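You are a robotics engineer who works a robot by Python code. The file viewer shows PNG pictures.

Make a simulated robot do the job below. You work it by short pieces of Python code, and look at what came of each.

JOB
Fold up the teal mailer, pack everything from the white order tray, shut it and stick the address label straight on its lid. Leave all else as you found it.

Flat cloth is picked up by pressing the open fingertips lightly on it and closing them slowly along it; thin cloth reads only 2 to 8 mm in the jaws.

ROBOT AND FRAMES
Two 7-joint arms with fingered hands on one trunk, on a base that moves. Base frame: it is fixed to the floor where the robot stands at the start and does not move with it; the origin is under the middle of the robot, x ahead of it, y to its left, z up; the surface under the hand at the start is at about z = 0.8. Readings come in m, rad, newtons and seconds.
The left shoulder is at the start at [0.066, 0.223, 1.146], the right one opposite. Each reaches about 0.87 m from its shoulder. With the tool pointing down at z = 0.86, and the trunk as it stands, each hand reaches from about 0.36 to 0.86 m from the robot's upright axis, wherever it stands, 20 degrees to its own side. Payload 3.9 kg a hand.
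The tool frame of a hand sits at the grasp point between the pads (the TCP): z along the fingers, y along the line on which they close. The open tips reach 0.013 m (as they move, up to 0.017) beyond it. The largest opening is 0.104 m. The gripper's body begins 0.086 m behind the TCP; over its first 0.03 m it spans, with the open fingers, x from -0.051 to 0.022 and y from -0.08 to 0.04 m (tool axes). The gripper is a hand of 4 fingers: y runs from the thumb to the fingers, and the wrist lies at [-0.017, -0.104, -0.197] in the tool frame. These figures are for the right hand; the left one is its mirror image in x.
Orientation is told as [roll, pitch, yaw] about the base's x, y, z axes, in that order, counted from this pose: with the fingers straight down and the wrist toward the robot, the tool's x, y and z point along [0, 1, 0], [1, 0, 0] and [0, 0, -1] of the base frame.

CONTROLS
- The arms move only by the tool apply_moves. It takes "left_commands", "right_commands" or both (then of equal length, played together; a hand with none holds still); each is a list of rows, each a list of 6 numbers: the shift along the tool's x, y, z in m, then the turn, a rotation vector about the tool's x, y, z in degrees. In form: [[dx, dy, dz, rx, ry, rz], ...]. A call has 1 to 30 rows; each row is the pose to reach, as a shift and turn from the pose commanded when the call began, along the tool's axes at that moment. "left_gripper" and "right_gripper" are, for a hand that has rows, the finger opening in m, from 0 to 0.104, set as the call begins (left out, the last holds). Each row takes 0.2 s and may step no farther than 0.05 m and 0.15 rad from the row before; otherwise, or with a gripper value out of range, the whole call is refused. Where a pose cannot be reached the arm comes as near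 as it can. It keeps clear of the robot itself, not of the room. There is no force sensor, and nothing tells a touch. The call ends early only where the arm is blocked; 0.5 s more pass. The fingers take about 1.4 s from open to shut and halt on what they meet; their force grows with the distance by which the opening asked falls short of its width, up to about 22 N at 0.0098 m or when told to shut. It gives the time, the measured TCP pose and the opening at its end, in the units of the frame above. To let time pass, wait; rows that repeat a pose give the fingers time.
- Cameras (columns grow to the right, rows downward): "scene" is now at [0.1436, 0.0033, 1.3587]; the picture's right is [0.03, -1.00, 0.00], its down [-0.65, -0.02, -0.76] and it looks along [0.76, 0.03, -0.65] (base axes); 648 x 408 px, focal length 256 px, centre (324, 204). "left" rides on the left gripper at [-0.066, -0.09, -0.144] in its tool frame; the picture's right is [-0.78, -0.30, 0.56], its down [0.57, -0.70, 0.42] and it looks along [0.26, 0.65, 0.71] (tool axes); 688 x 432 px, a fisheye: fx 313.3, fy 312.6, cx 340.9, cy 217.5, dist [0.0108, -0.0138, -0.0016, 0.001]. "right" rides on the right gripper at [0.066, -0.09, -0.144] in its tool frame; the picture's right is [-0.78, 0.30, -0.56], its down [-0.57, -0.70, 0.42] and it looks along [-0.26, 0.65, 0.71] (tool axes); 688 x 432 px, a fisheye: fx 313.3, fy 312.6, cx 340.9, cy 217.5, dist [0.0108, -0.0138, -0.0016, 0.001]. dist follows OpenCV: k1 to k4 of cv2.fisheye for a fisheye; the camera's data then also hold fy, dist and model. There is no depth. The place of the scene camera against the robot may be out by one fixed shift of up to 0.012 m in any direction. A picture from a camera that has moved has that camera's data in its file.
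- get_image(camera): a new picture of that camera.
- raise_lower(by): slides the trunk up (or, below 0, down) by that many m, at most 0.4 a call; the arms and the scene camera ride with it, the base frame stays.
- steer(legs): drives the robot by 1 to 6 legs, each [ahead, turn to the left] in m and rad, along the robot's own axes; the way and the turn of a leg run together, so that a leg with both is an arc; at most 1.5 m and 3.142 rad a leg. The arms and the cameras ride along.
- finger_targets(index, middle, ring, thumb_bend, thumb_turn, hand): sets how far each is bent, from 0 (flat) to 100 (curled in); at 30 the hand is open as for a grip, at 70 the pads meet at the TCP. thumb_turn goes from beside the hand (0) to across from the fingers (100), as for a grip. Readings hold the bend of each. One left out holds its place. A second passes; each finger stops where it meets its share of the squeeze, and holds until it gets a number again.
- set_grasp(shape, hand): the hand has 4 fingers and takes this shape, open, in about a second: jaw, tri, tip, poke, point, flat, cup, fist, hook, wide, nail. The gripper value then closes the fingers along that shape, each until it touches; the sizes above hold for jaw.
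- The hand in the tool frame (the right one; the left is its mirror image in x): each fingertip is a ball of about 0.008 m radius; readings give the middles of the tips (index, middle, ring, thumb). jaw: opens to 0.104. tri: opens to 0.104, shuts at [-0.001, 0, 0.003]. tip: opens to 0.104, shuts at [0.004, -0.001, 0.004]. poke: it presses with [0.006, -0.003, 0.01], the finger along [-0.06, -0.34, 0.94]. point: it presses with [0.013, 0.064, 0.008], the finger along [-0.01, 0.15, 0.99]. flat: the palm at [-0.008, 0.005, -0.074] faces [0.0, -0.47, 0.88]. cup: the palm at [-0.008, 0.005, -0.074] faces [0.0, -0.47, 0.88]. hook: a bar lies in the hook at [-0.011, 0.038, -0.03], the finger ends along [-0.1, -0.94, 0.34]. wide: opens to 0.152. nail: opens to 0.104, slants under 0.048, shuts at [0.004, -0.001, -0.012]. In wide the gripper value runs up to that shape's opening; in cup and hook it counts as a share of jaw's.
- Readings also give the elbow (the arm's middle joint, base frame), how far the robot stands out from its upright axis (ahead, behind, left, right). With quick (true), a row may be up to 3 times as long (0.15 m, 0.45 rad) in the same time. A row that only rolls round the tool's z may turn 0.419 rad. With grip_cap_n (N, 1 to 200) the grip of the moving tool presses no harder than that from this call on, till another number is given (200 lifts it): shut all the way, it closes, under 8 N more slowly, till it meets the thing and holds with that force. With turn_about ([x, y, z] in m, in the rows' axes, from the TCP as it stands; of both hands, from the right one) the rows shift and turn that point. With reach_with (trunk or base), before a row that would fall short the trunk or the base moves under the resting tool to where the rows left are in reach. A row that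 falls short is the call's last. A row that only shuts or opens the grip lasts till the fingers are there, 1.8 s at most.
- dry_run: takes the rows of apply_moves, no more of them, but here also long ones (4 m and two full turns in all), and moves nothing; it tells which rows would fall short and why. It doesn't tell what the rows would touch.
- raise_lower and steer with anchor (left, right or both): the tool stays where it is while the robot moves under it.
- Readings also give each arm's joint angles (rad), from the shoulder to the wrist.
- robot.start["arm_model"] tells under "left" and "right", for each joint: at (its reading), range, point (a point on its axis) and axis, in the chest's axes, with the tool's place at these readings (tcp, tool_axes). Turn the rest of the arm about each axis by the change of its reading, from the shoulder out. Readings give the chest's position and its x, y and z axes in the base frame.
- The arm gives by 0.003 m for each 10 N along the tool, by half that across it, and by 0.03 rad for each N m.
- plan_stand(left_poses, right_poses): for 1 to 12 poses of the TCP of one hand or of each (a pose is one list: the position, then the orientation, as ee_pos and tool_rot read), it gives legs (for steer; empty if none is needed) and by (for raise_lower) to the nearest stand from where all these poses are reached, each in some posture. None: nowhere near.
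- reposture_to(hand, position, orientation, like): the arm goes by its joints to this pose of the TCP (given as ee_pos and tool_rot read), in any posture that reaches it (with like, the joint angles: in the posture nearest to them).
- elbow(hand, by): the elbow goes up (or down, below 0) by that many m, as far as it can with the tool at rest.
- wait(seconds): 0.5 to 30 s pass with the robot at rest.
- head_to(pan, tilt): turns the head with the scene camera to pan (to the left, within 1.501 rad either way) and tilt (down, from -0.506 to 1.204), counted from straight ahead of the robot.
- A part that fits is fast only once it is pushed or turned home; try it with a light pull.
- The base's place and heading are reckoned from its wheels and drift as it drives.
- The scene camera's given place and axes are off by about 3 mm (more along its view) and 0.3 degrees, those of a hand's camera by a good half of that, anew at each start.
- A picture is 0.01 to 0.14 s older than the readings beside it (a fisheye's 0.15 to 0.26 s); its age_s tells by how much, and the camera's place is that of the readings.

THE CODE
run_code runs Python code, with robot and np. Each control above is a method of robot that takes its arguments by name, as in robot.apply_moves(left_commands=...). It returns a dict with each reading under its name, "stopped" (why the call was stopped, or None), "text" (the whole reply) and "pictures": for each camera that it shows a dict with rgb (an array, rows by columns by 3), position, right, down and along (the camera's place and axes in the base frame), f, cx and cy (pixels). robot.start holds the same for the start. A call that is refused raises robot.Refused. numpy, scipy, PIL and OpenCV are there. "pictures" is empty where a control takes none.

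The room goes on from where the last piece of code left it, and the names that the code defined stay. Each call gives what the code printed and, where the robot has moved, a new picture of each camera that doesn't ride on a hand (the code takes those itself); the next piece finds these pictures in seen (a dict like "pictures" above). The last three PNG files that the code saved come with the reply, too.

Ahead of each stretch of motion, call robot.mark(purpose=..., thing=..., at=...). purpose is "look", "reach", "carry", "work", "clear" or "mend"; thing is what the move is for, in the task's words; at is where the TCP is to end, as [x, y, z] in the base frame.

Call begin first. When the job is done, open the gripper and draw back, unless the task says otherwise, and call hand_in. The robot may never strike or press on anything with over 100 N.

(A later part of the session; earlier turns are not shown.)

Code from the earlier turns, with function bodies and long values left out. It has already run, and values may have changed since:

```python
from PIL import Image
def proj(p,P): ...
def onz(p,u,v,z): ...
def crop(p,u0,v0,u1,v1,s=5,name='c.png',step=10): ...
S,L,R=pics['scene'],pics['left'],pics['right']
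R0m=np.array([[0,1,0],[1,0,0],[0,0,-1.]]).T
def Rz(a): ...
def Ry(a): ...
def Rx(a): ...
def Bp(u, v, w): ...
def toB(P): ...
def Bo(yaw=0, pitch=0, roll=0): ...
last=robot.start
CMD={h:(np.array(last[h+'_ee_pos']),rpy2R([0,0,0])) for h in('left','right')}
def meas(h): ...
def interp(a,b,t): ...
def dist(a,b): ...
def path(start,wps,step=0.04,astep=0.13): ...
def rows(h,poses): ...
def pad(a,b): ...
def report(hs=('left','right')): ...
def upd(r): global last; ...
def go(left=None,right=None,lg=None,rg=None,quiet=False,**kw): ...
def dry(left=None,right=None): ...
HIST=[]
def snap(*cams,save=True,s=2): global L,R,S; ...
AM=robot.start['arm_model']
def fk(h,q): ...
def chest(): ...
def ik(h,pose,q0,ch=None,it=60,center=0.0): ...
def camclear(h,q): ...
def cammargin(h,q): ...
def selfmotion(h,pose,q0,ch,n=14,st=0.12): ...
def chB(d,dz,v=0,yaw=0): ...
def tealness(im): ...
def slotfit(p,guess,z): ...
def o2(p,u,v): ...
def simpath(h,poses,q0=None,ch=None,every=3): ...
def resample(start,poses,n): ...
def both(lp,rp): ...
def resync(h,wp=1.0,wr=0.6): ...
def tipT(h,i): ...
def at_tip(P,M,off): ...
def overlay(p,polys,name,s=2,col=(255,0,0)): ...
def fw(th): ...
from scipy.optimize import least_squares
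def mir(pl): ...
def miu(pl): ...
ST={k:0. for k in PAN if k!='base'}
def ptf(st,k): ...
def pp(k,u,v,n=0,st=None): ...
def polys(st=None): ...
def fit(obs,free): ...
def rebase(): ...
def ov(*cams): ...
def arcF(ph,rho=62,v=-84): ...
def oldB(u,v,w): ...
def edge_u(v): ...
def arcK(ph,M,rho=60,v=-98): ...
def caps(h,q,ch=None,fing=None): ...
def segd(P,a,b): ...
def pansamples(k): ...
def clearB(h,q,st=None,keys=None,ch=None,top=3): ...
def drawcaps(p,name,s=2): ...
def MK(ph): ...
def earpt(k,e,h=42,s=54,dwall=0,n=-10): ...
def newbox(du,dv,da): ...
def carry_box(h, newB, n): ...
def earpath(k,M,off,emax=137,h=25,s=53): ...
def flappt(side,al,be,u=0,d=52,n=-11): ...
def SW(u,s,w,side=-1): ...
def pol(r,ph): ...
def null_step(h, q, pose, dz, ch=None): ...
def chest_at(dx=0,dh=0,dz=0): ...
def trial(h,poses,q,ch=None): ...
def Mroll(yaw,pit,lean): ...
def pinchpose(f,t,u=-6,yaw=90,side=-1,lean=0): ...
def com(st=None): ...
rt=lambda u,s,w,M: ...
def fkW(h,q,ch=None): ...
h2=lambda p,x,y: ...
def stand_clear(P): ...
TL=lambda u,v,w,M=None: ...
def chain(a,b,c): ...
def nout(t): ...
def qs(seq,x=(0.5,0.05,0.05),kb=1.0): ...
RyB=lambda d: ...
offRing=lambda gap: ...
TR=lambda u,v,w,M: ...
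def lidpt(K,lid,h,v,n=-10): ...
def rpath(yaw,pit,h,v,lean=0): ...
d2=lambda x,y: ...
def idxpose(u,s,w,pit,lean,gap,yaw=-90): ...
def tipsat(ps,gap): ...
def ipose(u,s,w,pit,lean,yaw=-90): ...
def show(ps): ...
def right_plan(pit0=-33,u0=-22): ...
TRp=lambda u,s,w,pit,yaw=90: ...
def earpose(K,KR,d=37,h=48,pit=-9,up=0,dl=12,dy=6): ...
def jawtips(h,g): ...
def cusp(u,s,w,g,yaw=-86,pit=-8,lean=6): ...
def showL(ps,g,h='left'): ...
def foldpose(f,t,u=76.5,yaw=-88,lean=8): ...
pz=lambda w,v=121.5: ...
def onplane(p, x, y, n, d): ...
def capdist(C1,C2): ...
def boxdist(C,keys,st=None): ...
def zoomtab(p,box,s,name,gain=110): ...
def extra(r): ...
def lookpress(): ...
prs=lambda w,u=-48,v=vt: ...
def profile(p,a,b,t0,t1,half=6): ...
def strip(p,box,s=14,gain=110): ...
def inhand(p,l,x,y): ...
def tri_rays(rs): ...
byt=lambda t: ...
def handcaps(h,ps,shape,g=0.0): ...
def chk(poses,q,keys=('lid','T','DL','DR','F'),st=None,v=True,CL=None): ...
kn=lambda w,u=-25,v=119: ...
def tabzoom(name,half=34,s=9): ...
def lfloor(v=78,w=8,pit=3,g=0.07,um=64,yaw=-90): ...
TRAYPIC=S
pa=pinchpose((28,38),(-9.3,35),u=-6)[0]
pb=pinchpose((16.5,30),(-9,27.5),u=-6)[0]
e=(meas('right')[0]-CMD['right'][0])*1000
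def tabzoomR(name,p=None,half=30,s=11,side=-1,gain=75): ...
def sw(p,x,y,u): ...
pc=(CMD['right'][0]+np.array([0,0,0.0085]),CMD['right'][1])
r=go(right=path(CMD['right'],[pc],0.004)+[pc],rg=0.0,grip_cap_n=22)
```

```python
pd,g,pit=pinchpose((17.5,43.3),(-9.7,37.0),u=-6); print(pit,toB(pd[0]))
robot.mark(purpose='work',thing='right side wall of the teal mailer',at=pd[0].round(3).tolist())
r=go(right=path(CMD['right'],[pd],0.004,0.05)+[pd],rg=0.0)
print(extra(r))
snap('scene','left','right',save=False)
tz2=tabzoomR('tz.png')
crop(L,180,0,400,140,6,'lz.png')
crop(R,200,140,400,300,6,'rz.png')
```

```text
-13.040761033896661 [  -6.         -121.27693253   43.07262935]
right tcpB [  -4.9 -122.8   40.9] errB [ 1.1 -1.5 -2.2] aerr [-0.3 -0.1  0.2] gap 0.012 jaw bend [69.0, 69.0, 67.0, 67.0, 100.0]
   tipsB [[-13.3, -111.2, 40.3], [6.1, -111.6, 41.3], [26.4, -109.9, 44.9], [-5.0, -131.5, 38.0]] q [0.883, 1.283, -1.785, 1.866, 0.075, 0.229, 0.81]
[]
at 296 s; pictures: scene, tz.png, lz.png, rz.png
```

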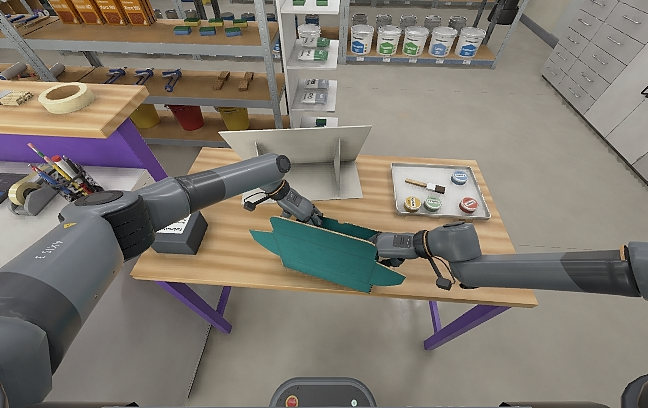

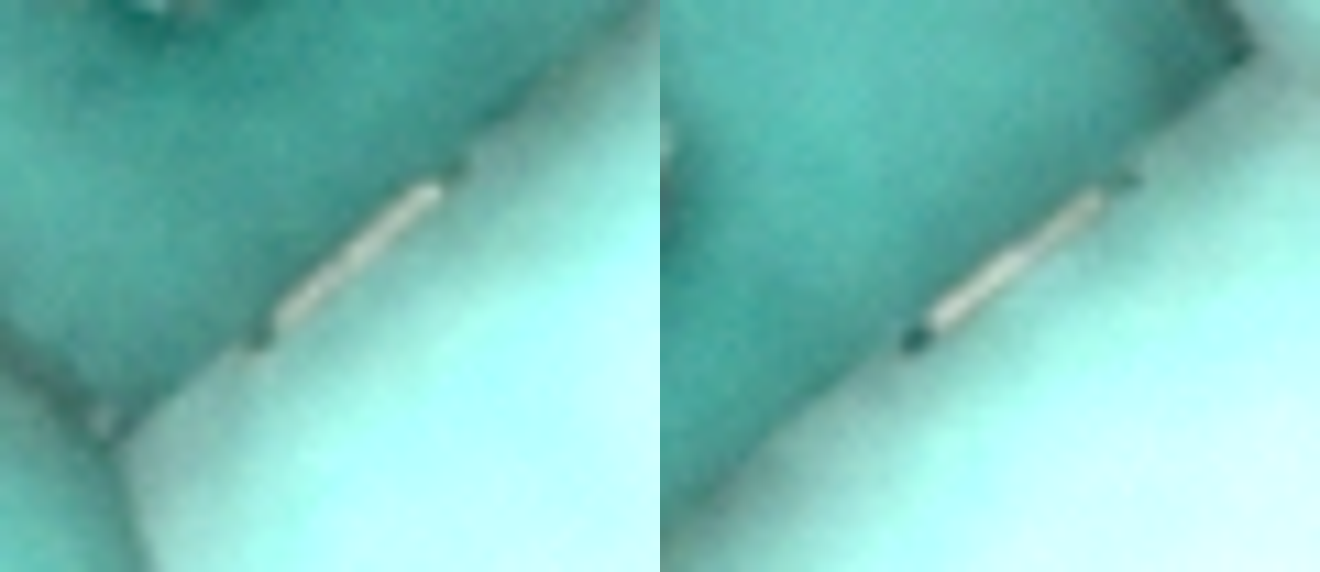

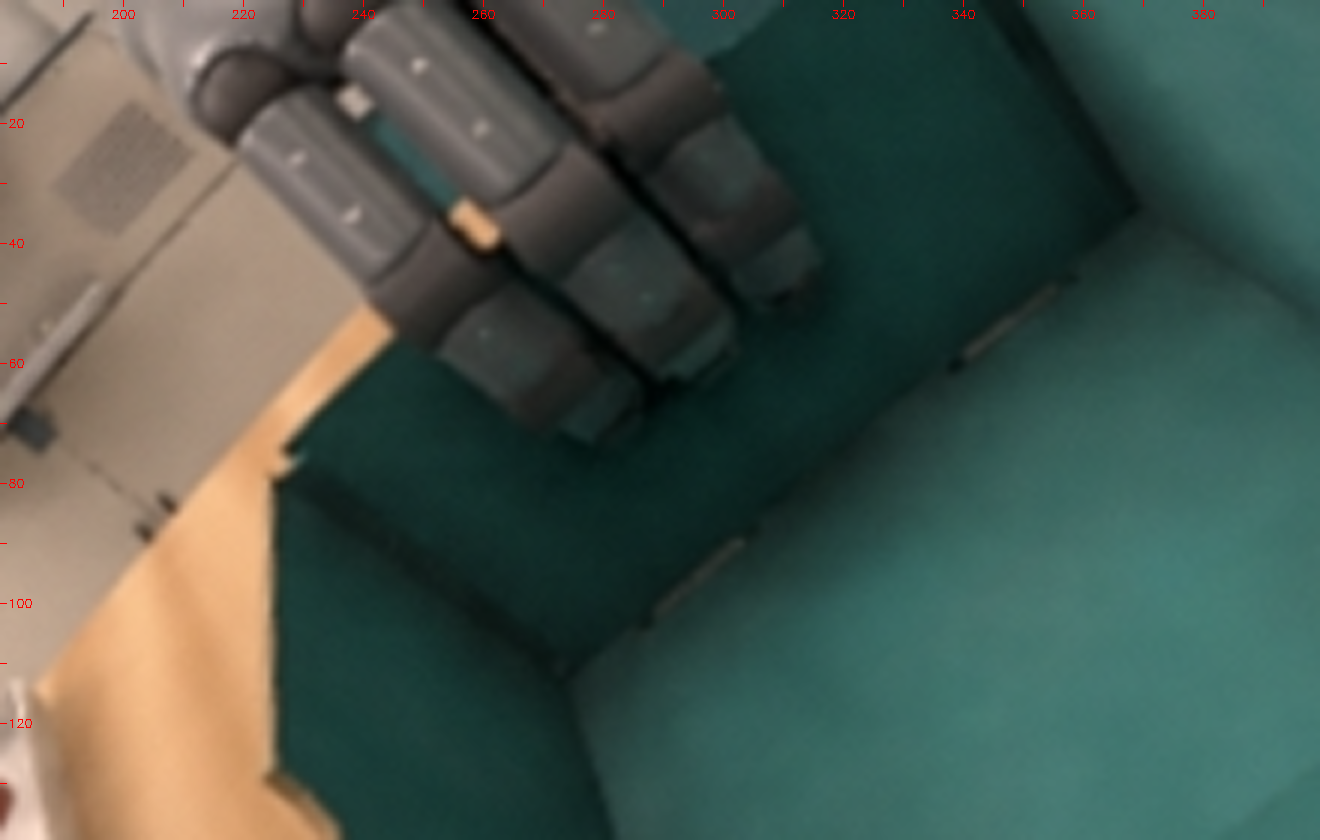

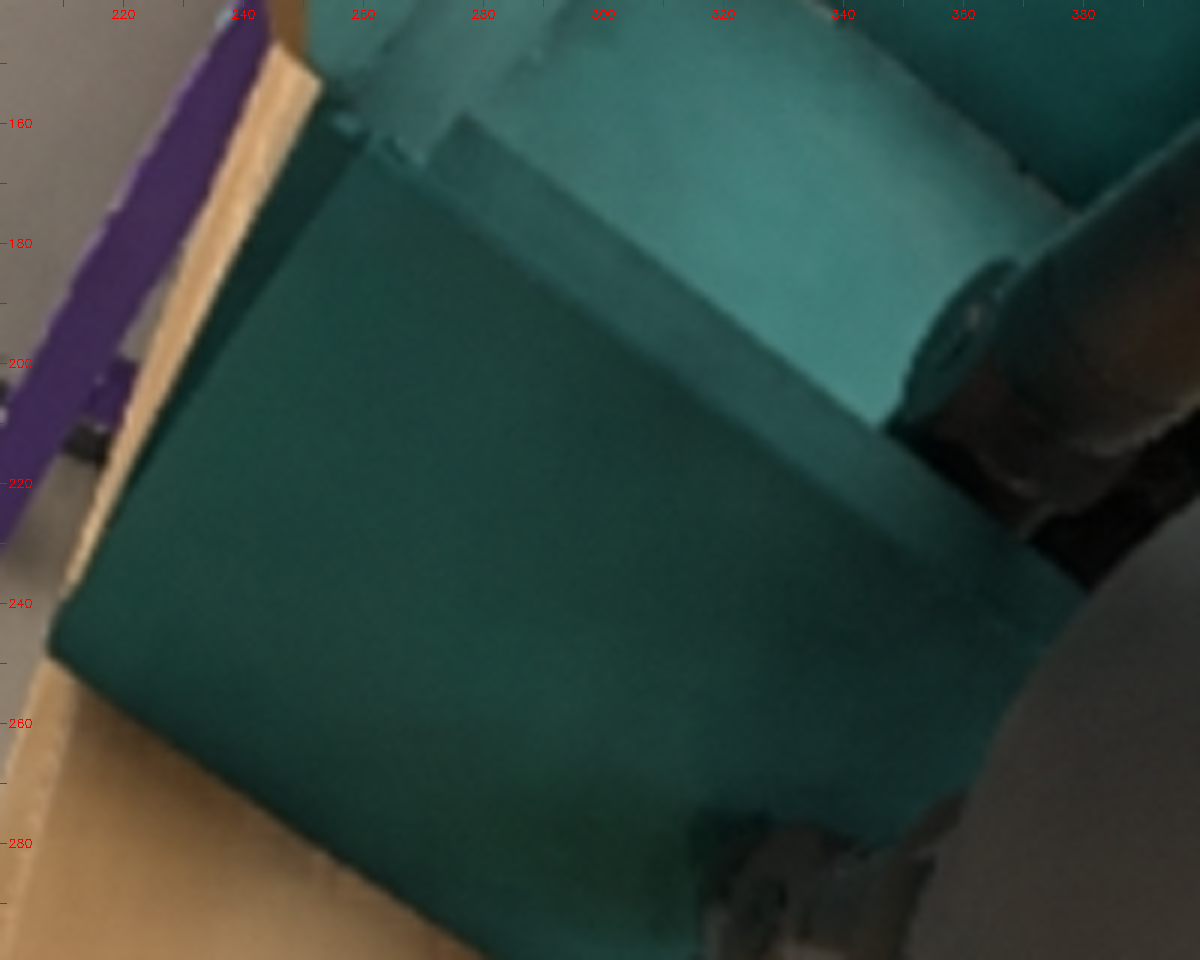

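```python
pe=(Bp(-5.2,-122.3,32.5),Bo(90,-3))
robot.mark(purpose='work',thing='tabs of the right side wall',at=pe[0].round(3).tolist())
r=go(right=path(CMD['right'],[pe],0.003,0.05)+[pe],rg=0.0)
print(extra(r))
snap('scene','left','right',save=False)
tz3=tabzoomR('tz.png'); Image.fromarray(np.vstack([tz2[100:450],tz3[100:450]])).save('tz.png')
crop(L,180,0,400,140,6,'lz.png')
crop(R,200,140,400,300,6,'rz.png')
```

```text
right tcpB [  -5.4 -123.8   38.8] errB [-0.2 -1.5  6.3] aerr [ 0.1 -0.4  0.2] gap 0.012 jaw bend [70.0, 70.0, 68.0, 67.0, 100.0]
   tipsB [[-13.2, -113.6, 36.0], [5.6, -112.3, 38.3], [25.1, -112.0, 41.4], [-5.3, -134.1, 36.4]] q [1.171, 1.216, -2.065, 1.887, 0.037, 0.101, 0.988]
[]
at 297 s; pictures: scene, tz.png, lz.png, rz.png
```

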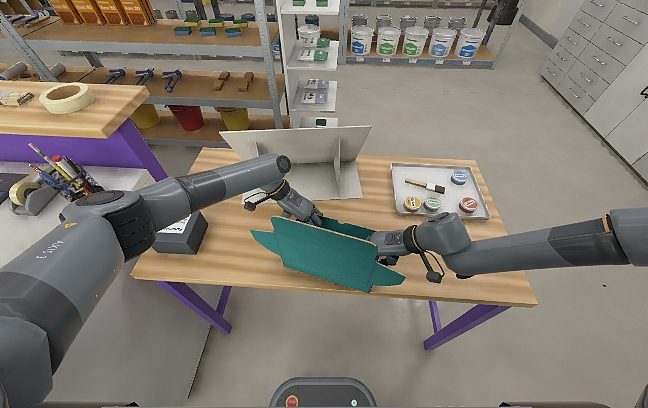

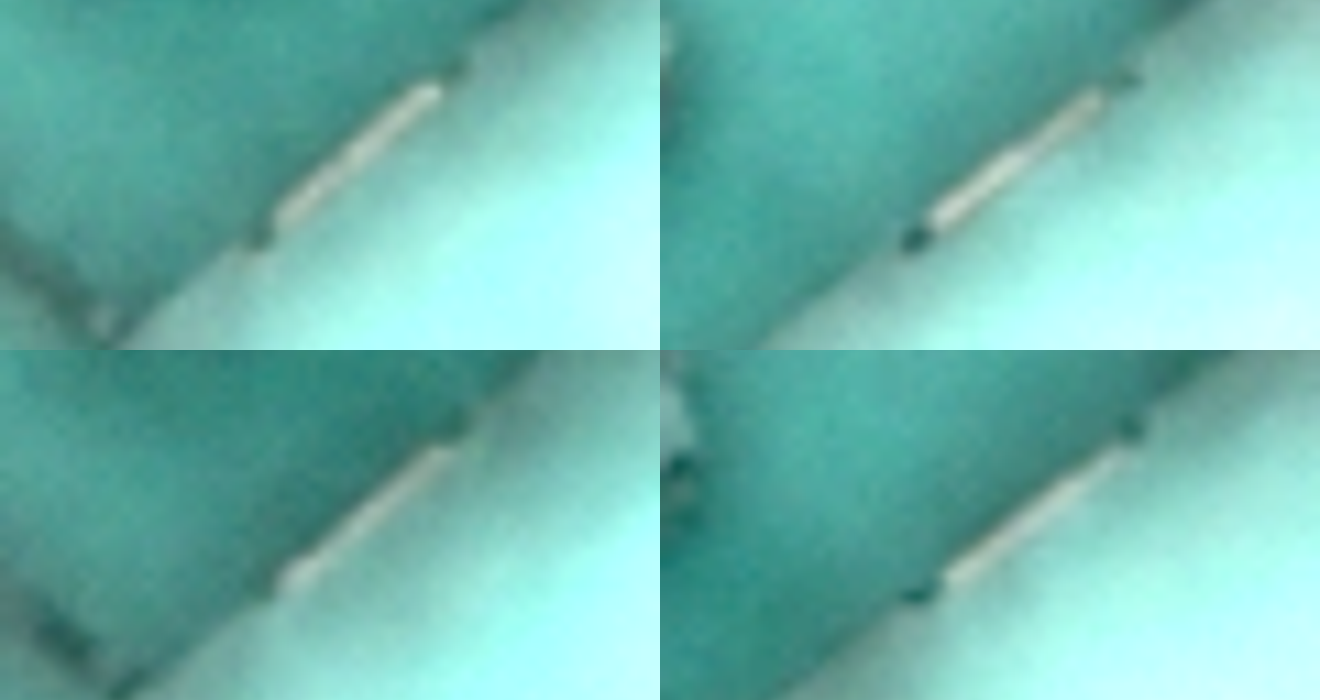

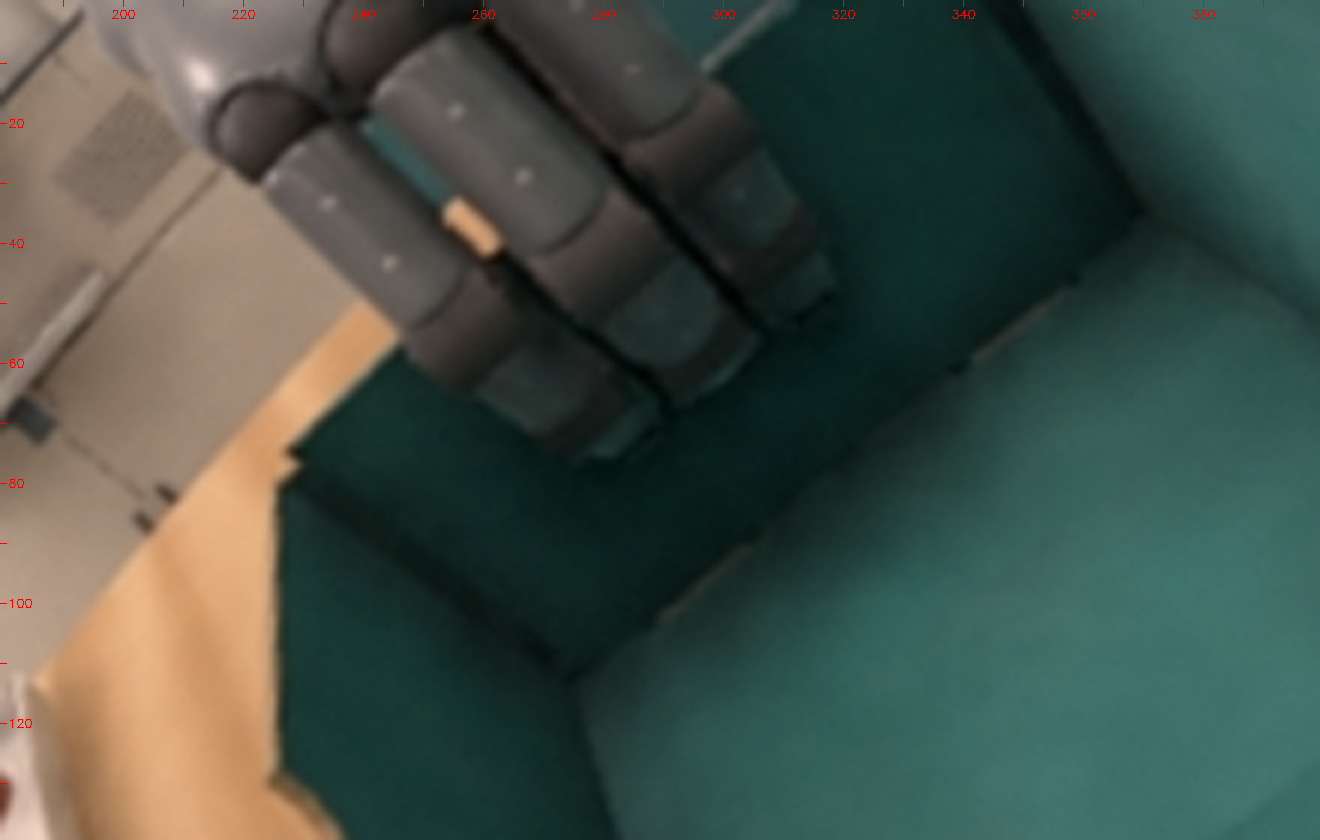

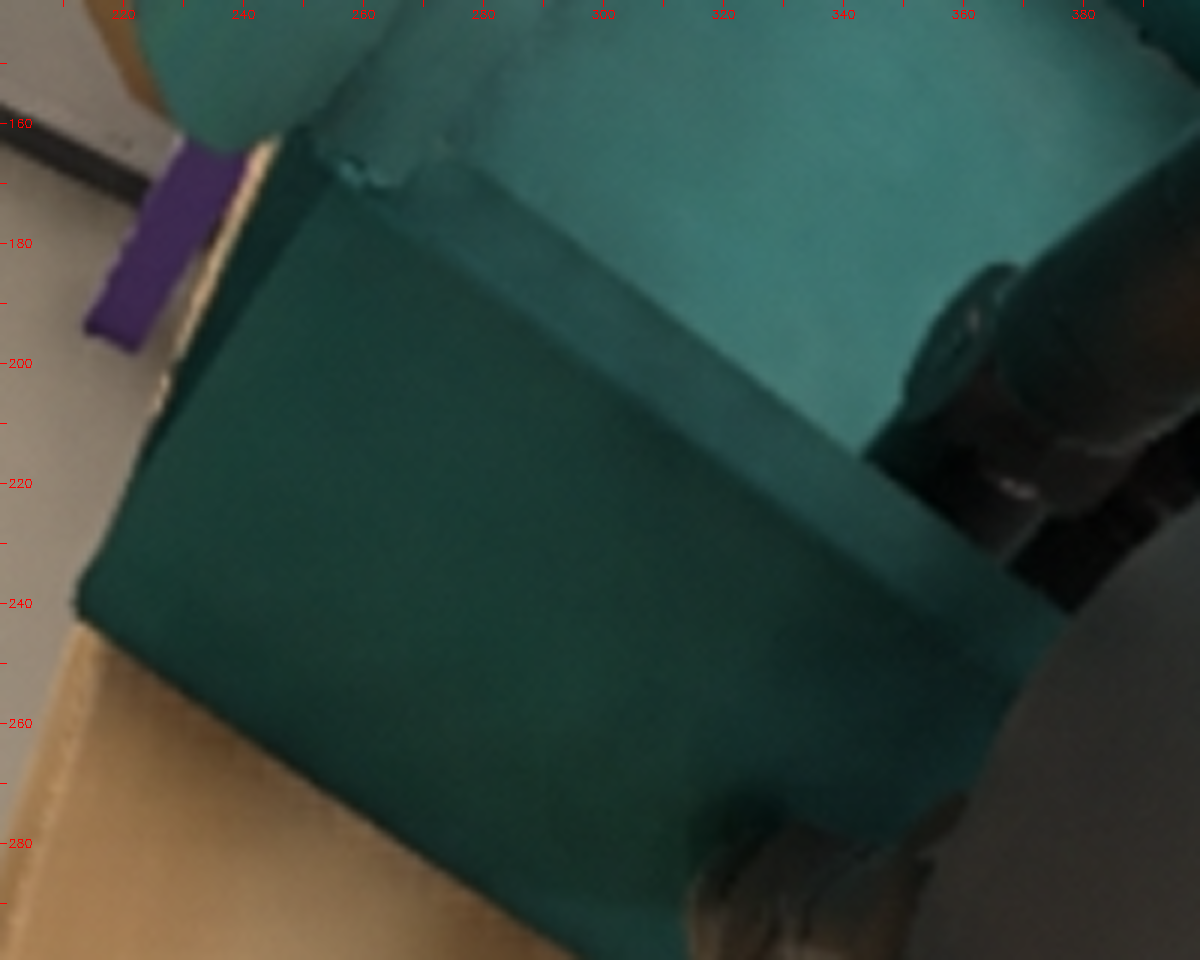

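```python
tl=tabzoomR('tmp.png',p=R,side=1,gain=110); tr=tabzoomR('tmp.png',p=L,side=-1,gain=75)
Image.fromarray(np.vstack([tl[100:470],tr[80:450]])).save('tz.png')
print(toB(R['position']),toB(L['position']))
```

```text
[ -73.70532031 -219.77044832  177.3       ] [ -9.07834353 208.6026646  156.2       ]
at 297 s; pictures: tmp.png, tz.png
```

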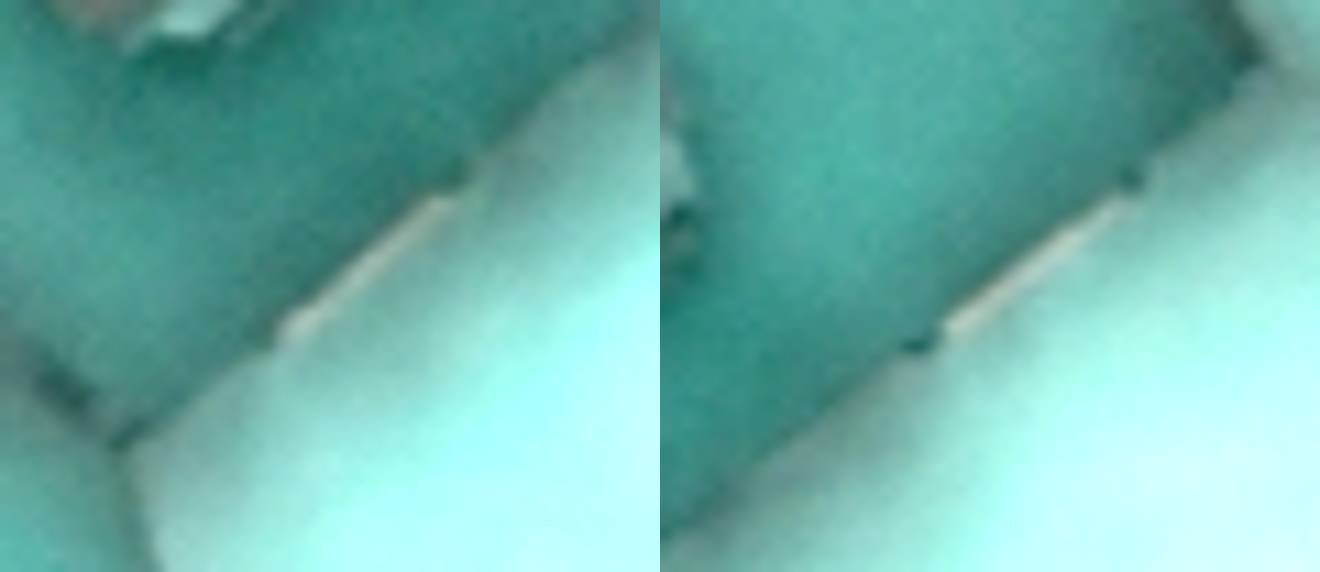

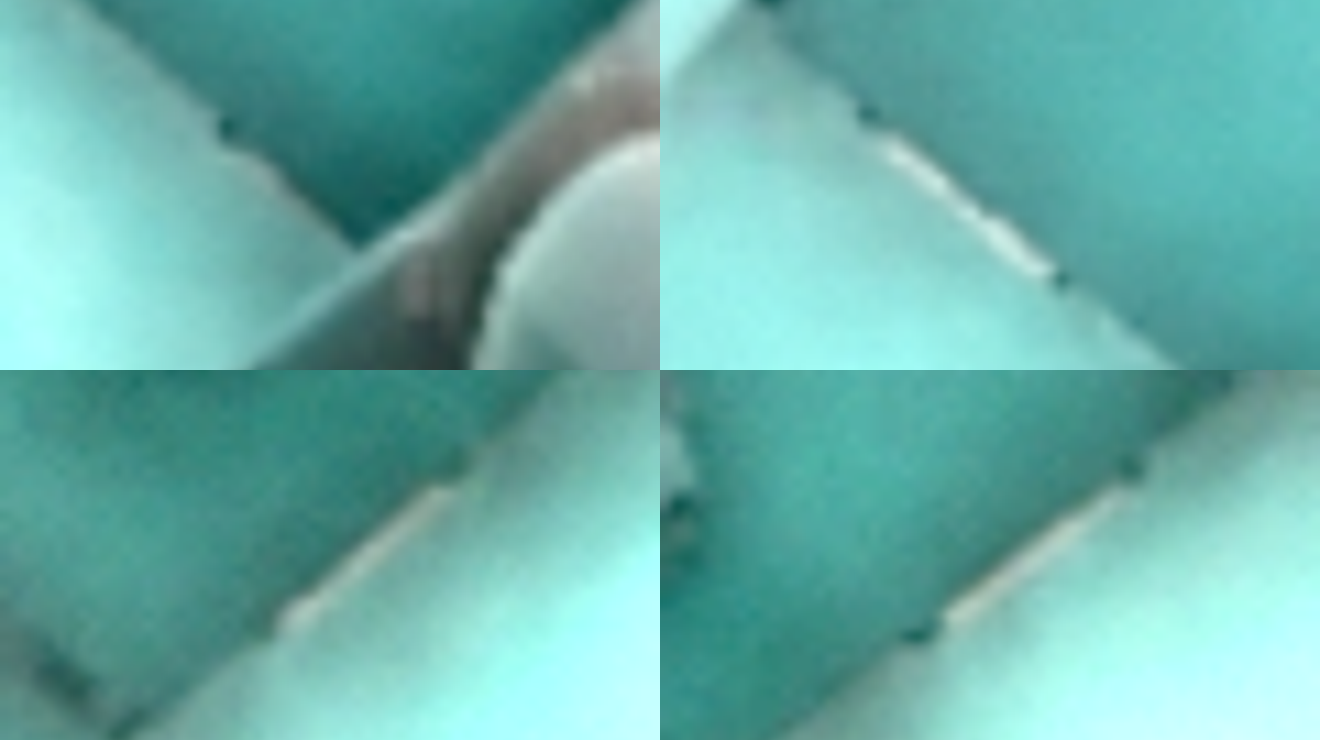

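```python
pf=(Bp(-5.2,-121.5,38),Bo(90,-4))
robot.mark(purpose='clear',thing='right side wall of the teal mailer',at=pf[0].round(3).tolist())
r=go(right=[CMD['right'],pf,pf],rg=0.036)
snap('scene','left','right',save=False)
tz4=tabzoomR('tz.png'); Image.fromarray(np.vstack([tz3[100:450],tz4[100:450]])).save('tz.png')
crop(L,180,0,400,140,6,'lz.png')
crop(R,200,140,400,300,6,'rz.png')
```

```text
right tcpB [  -5.2 -122.5   37.6] errB [ 0.  -1.  -0.4] aerr [-0.3  0.1 -0.1] gap 0.0359 jaw bend [57.0, 57.0, 56.0, 57.0, 100.0]
   tipsB [[-14.4, -96.9, 34.8], [6.2, -98.0, 35.5], [27.2, -96.3, 39.4], [-4.7, -149.4, 33.0]] q [1.148, 1.223, -2.046, 1.881, 0.038, 0.115, 0.977]
at 299 s; pictures: scene, tz.png, lz.png, rz.png
```

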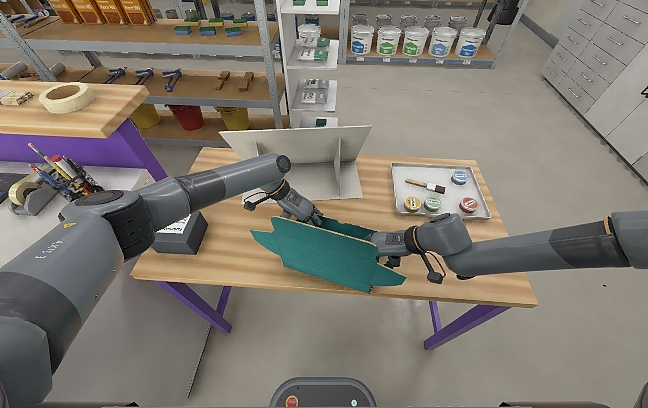

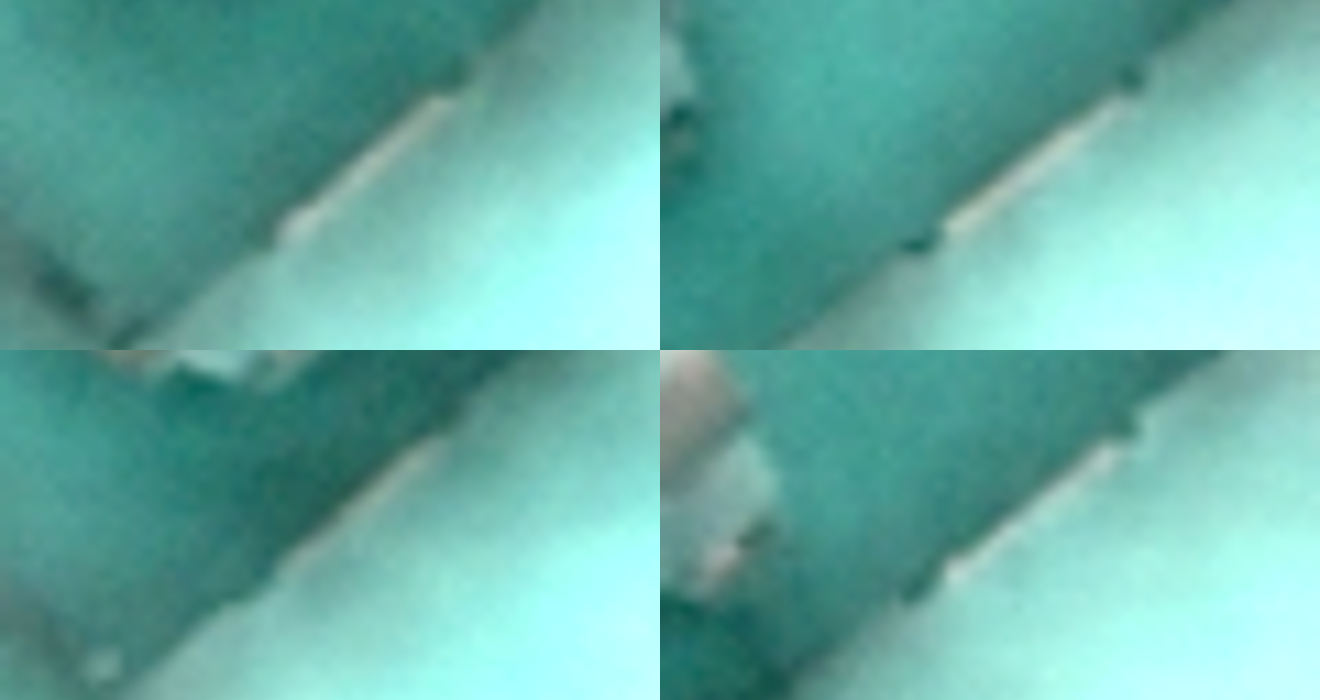

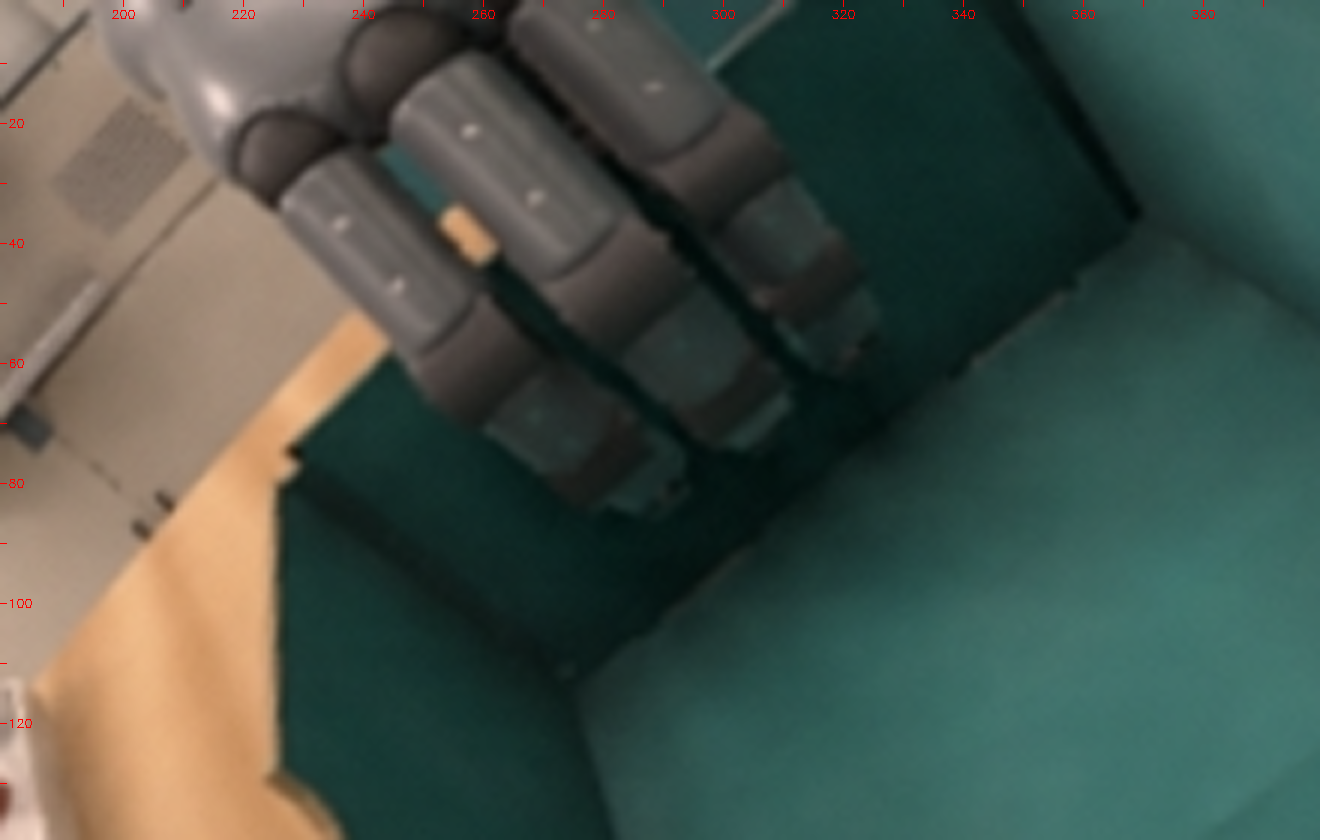

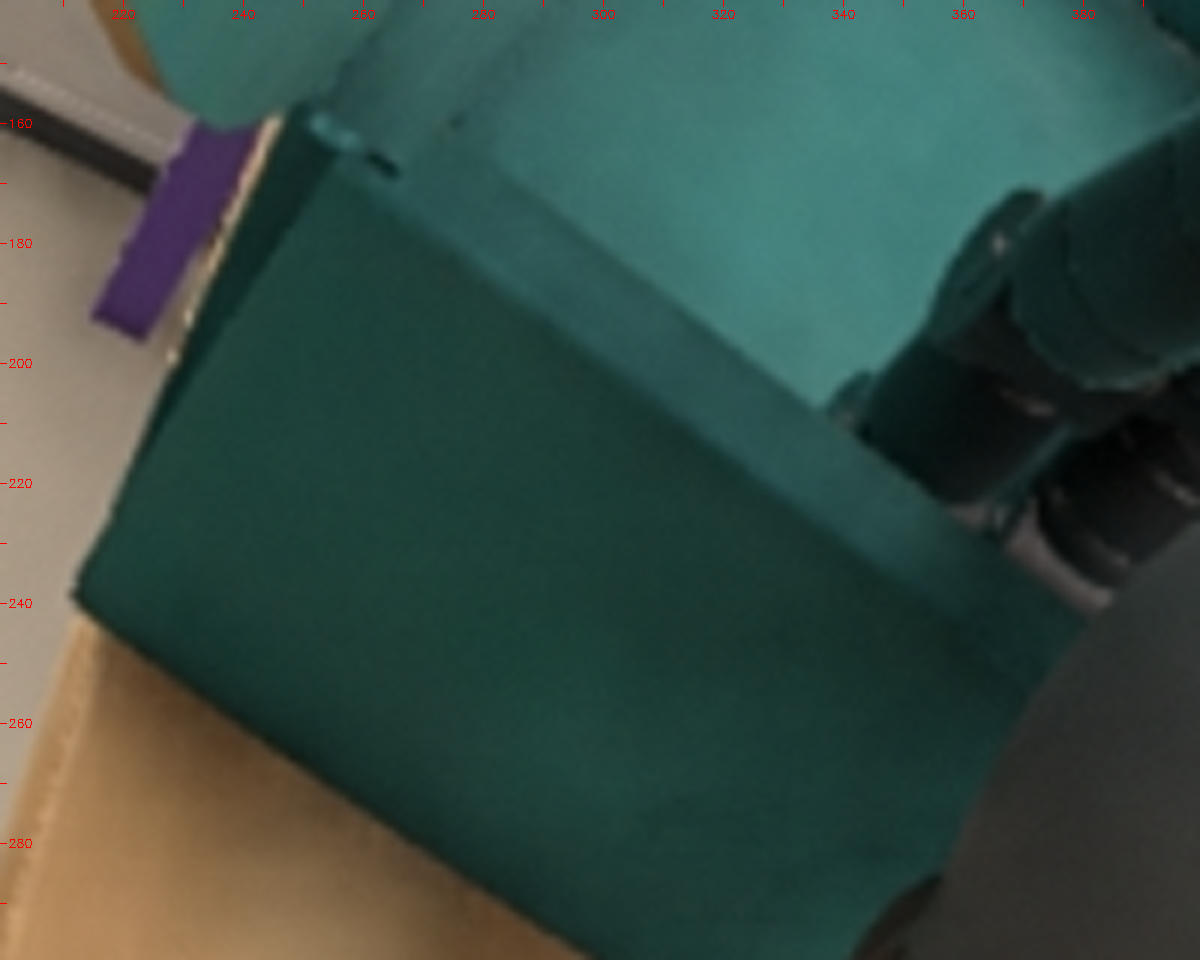

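```python
ST.update(AR=90,BR=85,CR=95,AL=90,BL=82,CL=98,KR=90,FR=90,KL=90,FL=90,F=86)
# average several scene pictures taken from the same place for a cleaner view
Sp=[p for c,p,l in HIST[-40:] if c=='scene']
print([np.round(p['position'],4).tolist() for p in Sp])
crop(TRAYPIC,380,152,500,228,11,'tray.png')
```

```text
[[0.2436, -0.2305, 1.4869], [0.2436, -0.2305, 1.4869], [0.2421, -0.2307, 1.488], [0.2419, -0.231, 1.4881], [0.2418, -0.2314, 1.4846], [0.2417, -0.2306, 1.4846], [0.2413, -0.2309, 1.4846], [0.24, -0.2309, 1.4848], [0.2419, -0.231, 1.4845], [0.242, -0.2314, 1.4846], [0.2402, -0.2315, 1.4849], [0.2418, -0.2309, 1.4846]]
at 299 s; pictures: tray.png
```

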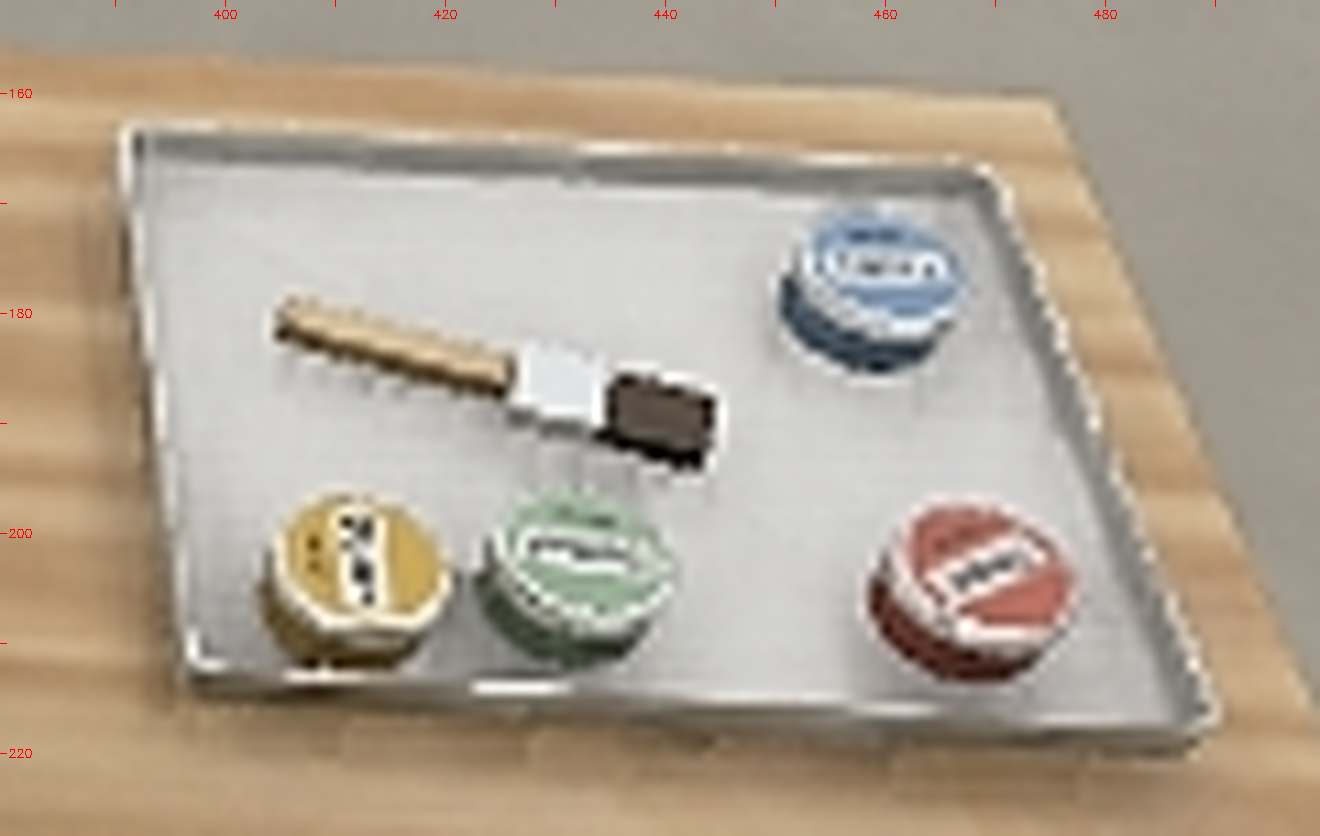

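```python
P0=TRAYPIC; cx=lambda X,Y:(380+X/11-0.5,152+Y/11-0.5)
obsT={'yellow':(272,452,492,630,672),'green':(490,678,490,618,668),'red':(890,1078,502,632,683),'blue':(798,968,212,320,373)}
th=np.linspace(0,2*np.pi,73)
def circ(c,r,z): return np.c_[c[0]+r*np.cos(th),c[1]+r*np.sin(th),np.full_like(th,z)]
TIN={}
for k,o in obsT.items():
    def f(x):
        a=np.array([proj(P0,p) for p in circ(x[:2],x[2],x[3])]); b=np.array([proj(P0,p) for p in circ(x[:2],x[2],0.804)])
        t=[cx(o[0],0)[0],cx(o[1],0)[0],cx(0,o[2])[1],cx(0,o[3])[1],cx(0,o[4])[1]]
        return np.array([a[:,0].min(),a[:,0].max(),a[:,1].min(),a[:,1].max(),b[:,1].max()])-t
    s_=least_squares(f,[0.85,-0.45,0.025,0.83],x_scale=0.01); TIN[k]=s_.x; print(k,s_.x.round(4),s_.fun.round(2))
for nm,(X,Y,z) in {'handle end':(282,312,0.816),'handle/ferrule':(512,372,0.816),'ferr/bristle':(606,398,0.816),'bristle end':(716,422,0.816),'ferr far':(565,348,0.816),'ferr near':(558,416,0.816),'h far':(400,322,.815),'h near':(395,358,.815),'rim FL':(128,128,0.823),'rim FR':(990,168,0.823),'rim NR':(1215,718,0.823),'rim NL':(192,668,0.823)}.items():
    print(nm,onz(P0,*cx(X,Y),z).round(4))
```

```text
yellow [ 0.8336 -0.3741  0.0266  0.825 ] [-0.02  0.02  0.02 -0.02  0.  ]
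green [ 0.8524 -0.4382  0.0265  0.8267] [ 0.3  -0.29 -0.4   0.38  0.  ]
red [ 0.8774 -0.5535  0.026   0.828 ] [ 0.19 -0.18 -0.26  0.25  0.  ]
blue [ 1.0022 -0.5313  0.0259  0.828 ] [ 0.16 -0.16 -0.23  0.23 -0.  ]
handle end [ 0.9415 -0.345   0.816 ]
handle/ferrule [ 0.9338 -0.4186  0.816 ]
ferr/bristle [ 0.93   -0.4479  0.816 ]
bristle end [ 0.9286 -0.4817  0.816 ]
ferr far [ 0.9492 -0.435   0.816 ]
ferr near [ 0.9181 -0.4332  0.816 ]
h far [ 0.9481 -0.3829  0.815 ]
h near [ 0.9312 -0.3821  0.815 ]
rim FL [ 1.0092 -0.2863  0.823 ]
rim FR [ 1.0661 -0.5714  0.823 ]
rim NR [ 0.8401 -0.6162  0.823 ]
rim NL [ 0.7807 -0.3287  0.823 ]
at 299 s; pictures: none, as the robot has not moved
```

```python
qr=np.array(last['right_joint angles']); print(np.array(AM['right']['range']).round(2).tolist())
def Wo(yaw,pit=0,roll=0): return Rz(yaw)@Ry(pit)@Rx(roll)@R0m
up=(Bp(-5,-122,125),Bo(90,-8))
_,qu=trial('right',path(CMD['right'],[up],0.02),qr); print('qu',qu.round(2))
for k,x in TIN.items():
    for yaw in (10,50,80):
        for pit in (0,-12):
            ps=(np.array([x[0],x[1],0.82]),Wo(yaw,pit)); ab=(ps[0]+[0,0,0.08],ps[1])
            o,q=trial('right',path(up,[ab,ps],0.03),qu); print(k,yaw,pit,'cam %.0f err %.4f lim %.2f q4 %.2f'%(o[:,0].min(),o[:,1].max(),o[:,2].min(),o[-1,3]),q.round(2))
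for yaw in (90,110,130,150,170):
    for uv in ((-30,-40),(20,40)):
        ps=(Bp(*uv,16),Bo(yaw,0)); ab=(ps[0]+[0,0,0.1],ps[1])
        o,q=trial('right',path(up,[ab,ps],0.03),qu); C={**caps('right',q),**handcaps('right',ps,'jaw',0.06)}
        print(yaw,uv,'cam %.0f err %.4f lim %.2f'%(o[:,0].min(),o[:,1].max(),o[:,2].min()),q.round(2),boxdist(C,('lid','T','DR','K')),boxdist(C,('F','CR','CL')))
```

```text
[[-1.15, 2.97], [-0.4, 2.57], [-2.57, 2.57], [0.03, 2.51], [-2.86, 2.86], [-2.01, 2.01], [-3.0, 3.0]]
qu [ 1.39  1.41 -2.16  2.06  0.01  0.19  1.07]
yellow 10 0 cam 31 err 0.0000 lim 0.44 q4 1.31 [ 1.12  0.96 -1.89  1.31  0.51 -0.43  1.65]
yellow 10 -12 cam 29 err 0.0000 lim 0.46 q4 1.32 [ 0.66  0.94 -1.29  1.32  0.   -0.53  1.63]
yellow 50 0 cam 31 err 0.0000 lim 0.23 q4 1.02 [ 1.22  0.88 -2.2   1.02  0.45  0.3   1.36]
yellow 50 -12 cam 25 err 0.0000 lim 0.45 q4 1.09 [ 0.94  0.98 -1.73  1.09  0.48  0.26  1.  ]
yellow 80 0 cam 7 err 0.0221 lim 0.00 q4 0.30 [ 1.09  0.55 -2.57  0.3   0.68  1.02  1.18]
yellow 80 -12 cam -3 err 0.0654 lim 0.00 q4 0.42 [ 1.08  0.6  -2.57  0.42  0.97  1.1   0.95]
green 10 0 cam 30 err 0.0000 lim 0.44 q4 1.23 [ 1.11  1.02 -1.94  1.23  0.56 -0.28  1.6 ]
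green 10 -12 cam 28 err 0.0000 lim 0.47 q4 1.24 [ 0.59  0.99 -1.19  1.24  0.05 -0.39  1.51]
green 50 0 cam 30 err 0.0001 lim 0.24 q4 0.82 [ 1.16  0.88 -2.24  0.82  0.47  0.49  1.35]
green 50 -12 cam 27 err 0.0001 lim 0.44 q4 0.89 [ 0.97  0.96 -1.89  0.89  0.55  0.48  1.03]
green 80 0 cam 0 err 0.1222 lim 0.00 q4 0.45 [ 1.15  0.67 -2.57  0.45  0.86  1.08  1.04]
green 80 -12 cam -9 err 0.1495 lim 0.00 q4 0.40 [ 1.07  0.67 -2.57  0.4   1.15  1.24  0.9 ]
red 10 0 cam 30 err 0.0001 lim 0.15 q4 0.96 [ 1.13  1.02 -2.18  0.96  0.75  0.06  1.52]
red 10 -12 cam 25 err 0.0000 lim 0.46 q4 1.04 [ 0.55  1.04 -1.12  1.04  0.35 -0.14  1.18]
red 50 0 cam 15 err 0.1242 lim 0.00 q4 0.40 [ 1.04  0.78 -2.57  0.4   1.02  0.91  1.28]
red 50 -12 cam 6 err 0.0666 lim 0.00 q4 0.45 [ 0.99  0.79 -2.57  0.45  1.24  0.95  1.03]
red 80 0 cam -11 err 0.2305 lim 0.00 q4 0.44 [ 1.13  0.8  -2.57  0.44  1.11  1.3   0.9 ]
red 80 -12 cam -20 err 0.2072 lim 0.00 q4 0.22 [ 0.96  0.71 -2.57  0.22  1.28  1.44  0.91]
blue 10 0 cam 30 err 0.3121 lim 0.00 q4 0.56 [ 1.3   0.66 -2.57  0.56  1.22  0.52  2.01]
blue 10 -12 cam 29 err 0.1544 lim 0.00 q4 0.47 [ 1.13  0.59 -2.48  0.47  1.51  0.25  1.34]
blue 50 0 cam 17 err 0.2818 lim 0.00 q4 0.18 [ 1.09  0.61 -2.57  0.18  1.29  1.05  1.49]
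blue 50 -12 cam 7 err 0.2148 lim 0.00 q4 0.62 [ 1.22  0.72 -2.57  0.62  1.48  0.89  1.06]
blue 80 0 cam -19 err 0.3627 lim 0.00 q4 0.45 [ 1.22  0.75 -2.57  0.45  1.32  1.39  0.95]
blue 80 -12 cam -20 err 0.3276 lim 0.00 q4 0.29 [ 1.09  0.67 -2.57  0.29  1.41  1.42  0.98]
90 (-30, -40) cam 33 err 0.0000 lim 0.27 [ 1.25  0.94 -2.11  1.81  0.   -0.06  1.2 ] (-12, 'cam', 'DR') (14, 't1', 'CR')
90 (20, 40) cam 32 err 0.0000 lim 0.30 [ 1.37  0.66 -2.16  1.52  0.19  0.05  1.26] (20, 'cam', 'lid') (12, 'palmR', 'F')
110 (-30, -40) cam 29 err 0.0001 lim 0.22 [ 1.37  0.84 -2.23  1.67 -0.02  0.25  1.07] (10, 'cam', 'DR') (17, 't1', 'CR')
110 (20, 40) cam 32 err 0.0000 lim 0.27 [ 1.42  0.56 -2.24  1.34  0.11  0.39  1.15] (59, 'cam', 'lid') (12, 'pR', 'CL')
130 (-30, -40) cam 23 err 0.0000 lim 0.23 [ 1.43  0.73 -2.29  1.51 -0.11  0.53  0.96] (0, 'dI', 'K') (25, 't1', 'CR')
130 (20, 40) cam 19 err 0.0001 lim 0.28 [ 1.42  0.45 -2.29  1.11  0.02  0.72  1.02] (48, 'pI', 'K') (11, 'pR', 'CL')
150 (-30, -40) cam 12 err 0.0000 lim 0.25 [ 1.45  0.61 -2.31  1.35 -0.21  0.79  0.83] (-5, 'pI', 'K') (37, 't1', 'CR')
150 (20, 40) cam 1 err 0.0000 lim 0.25 [ 1.4   0.31 -2.32  0.86 -0.08  1.02  0.86] (41, 'pI', 'K') (1, 't1', 'F')
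170 (-30, -40) cam 1 err 0.0000 lim 0.25 [ 1.46  0.49 -2.32  1.2  -0.32  1.    0.67] (-7, 'dI', 'K') (44, 't1', 'F')
170 (20, 40) cam -10 err 0.0001 lim 0.20 [ 1.34  0.15 -2.36  0.55 -0.16  1.32  0.65] (39, 'pI', 'K') (-5, 't1', 'F')
at 299 s; pictures: none, as the robot has not moved
```

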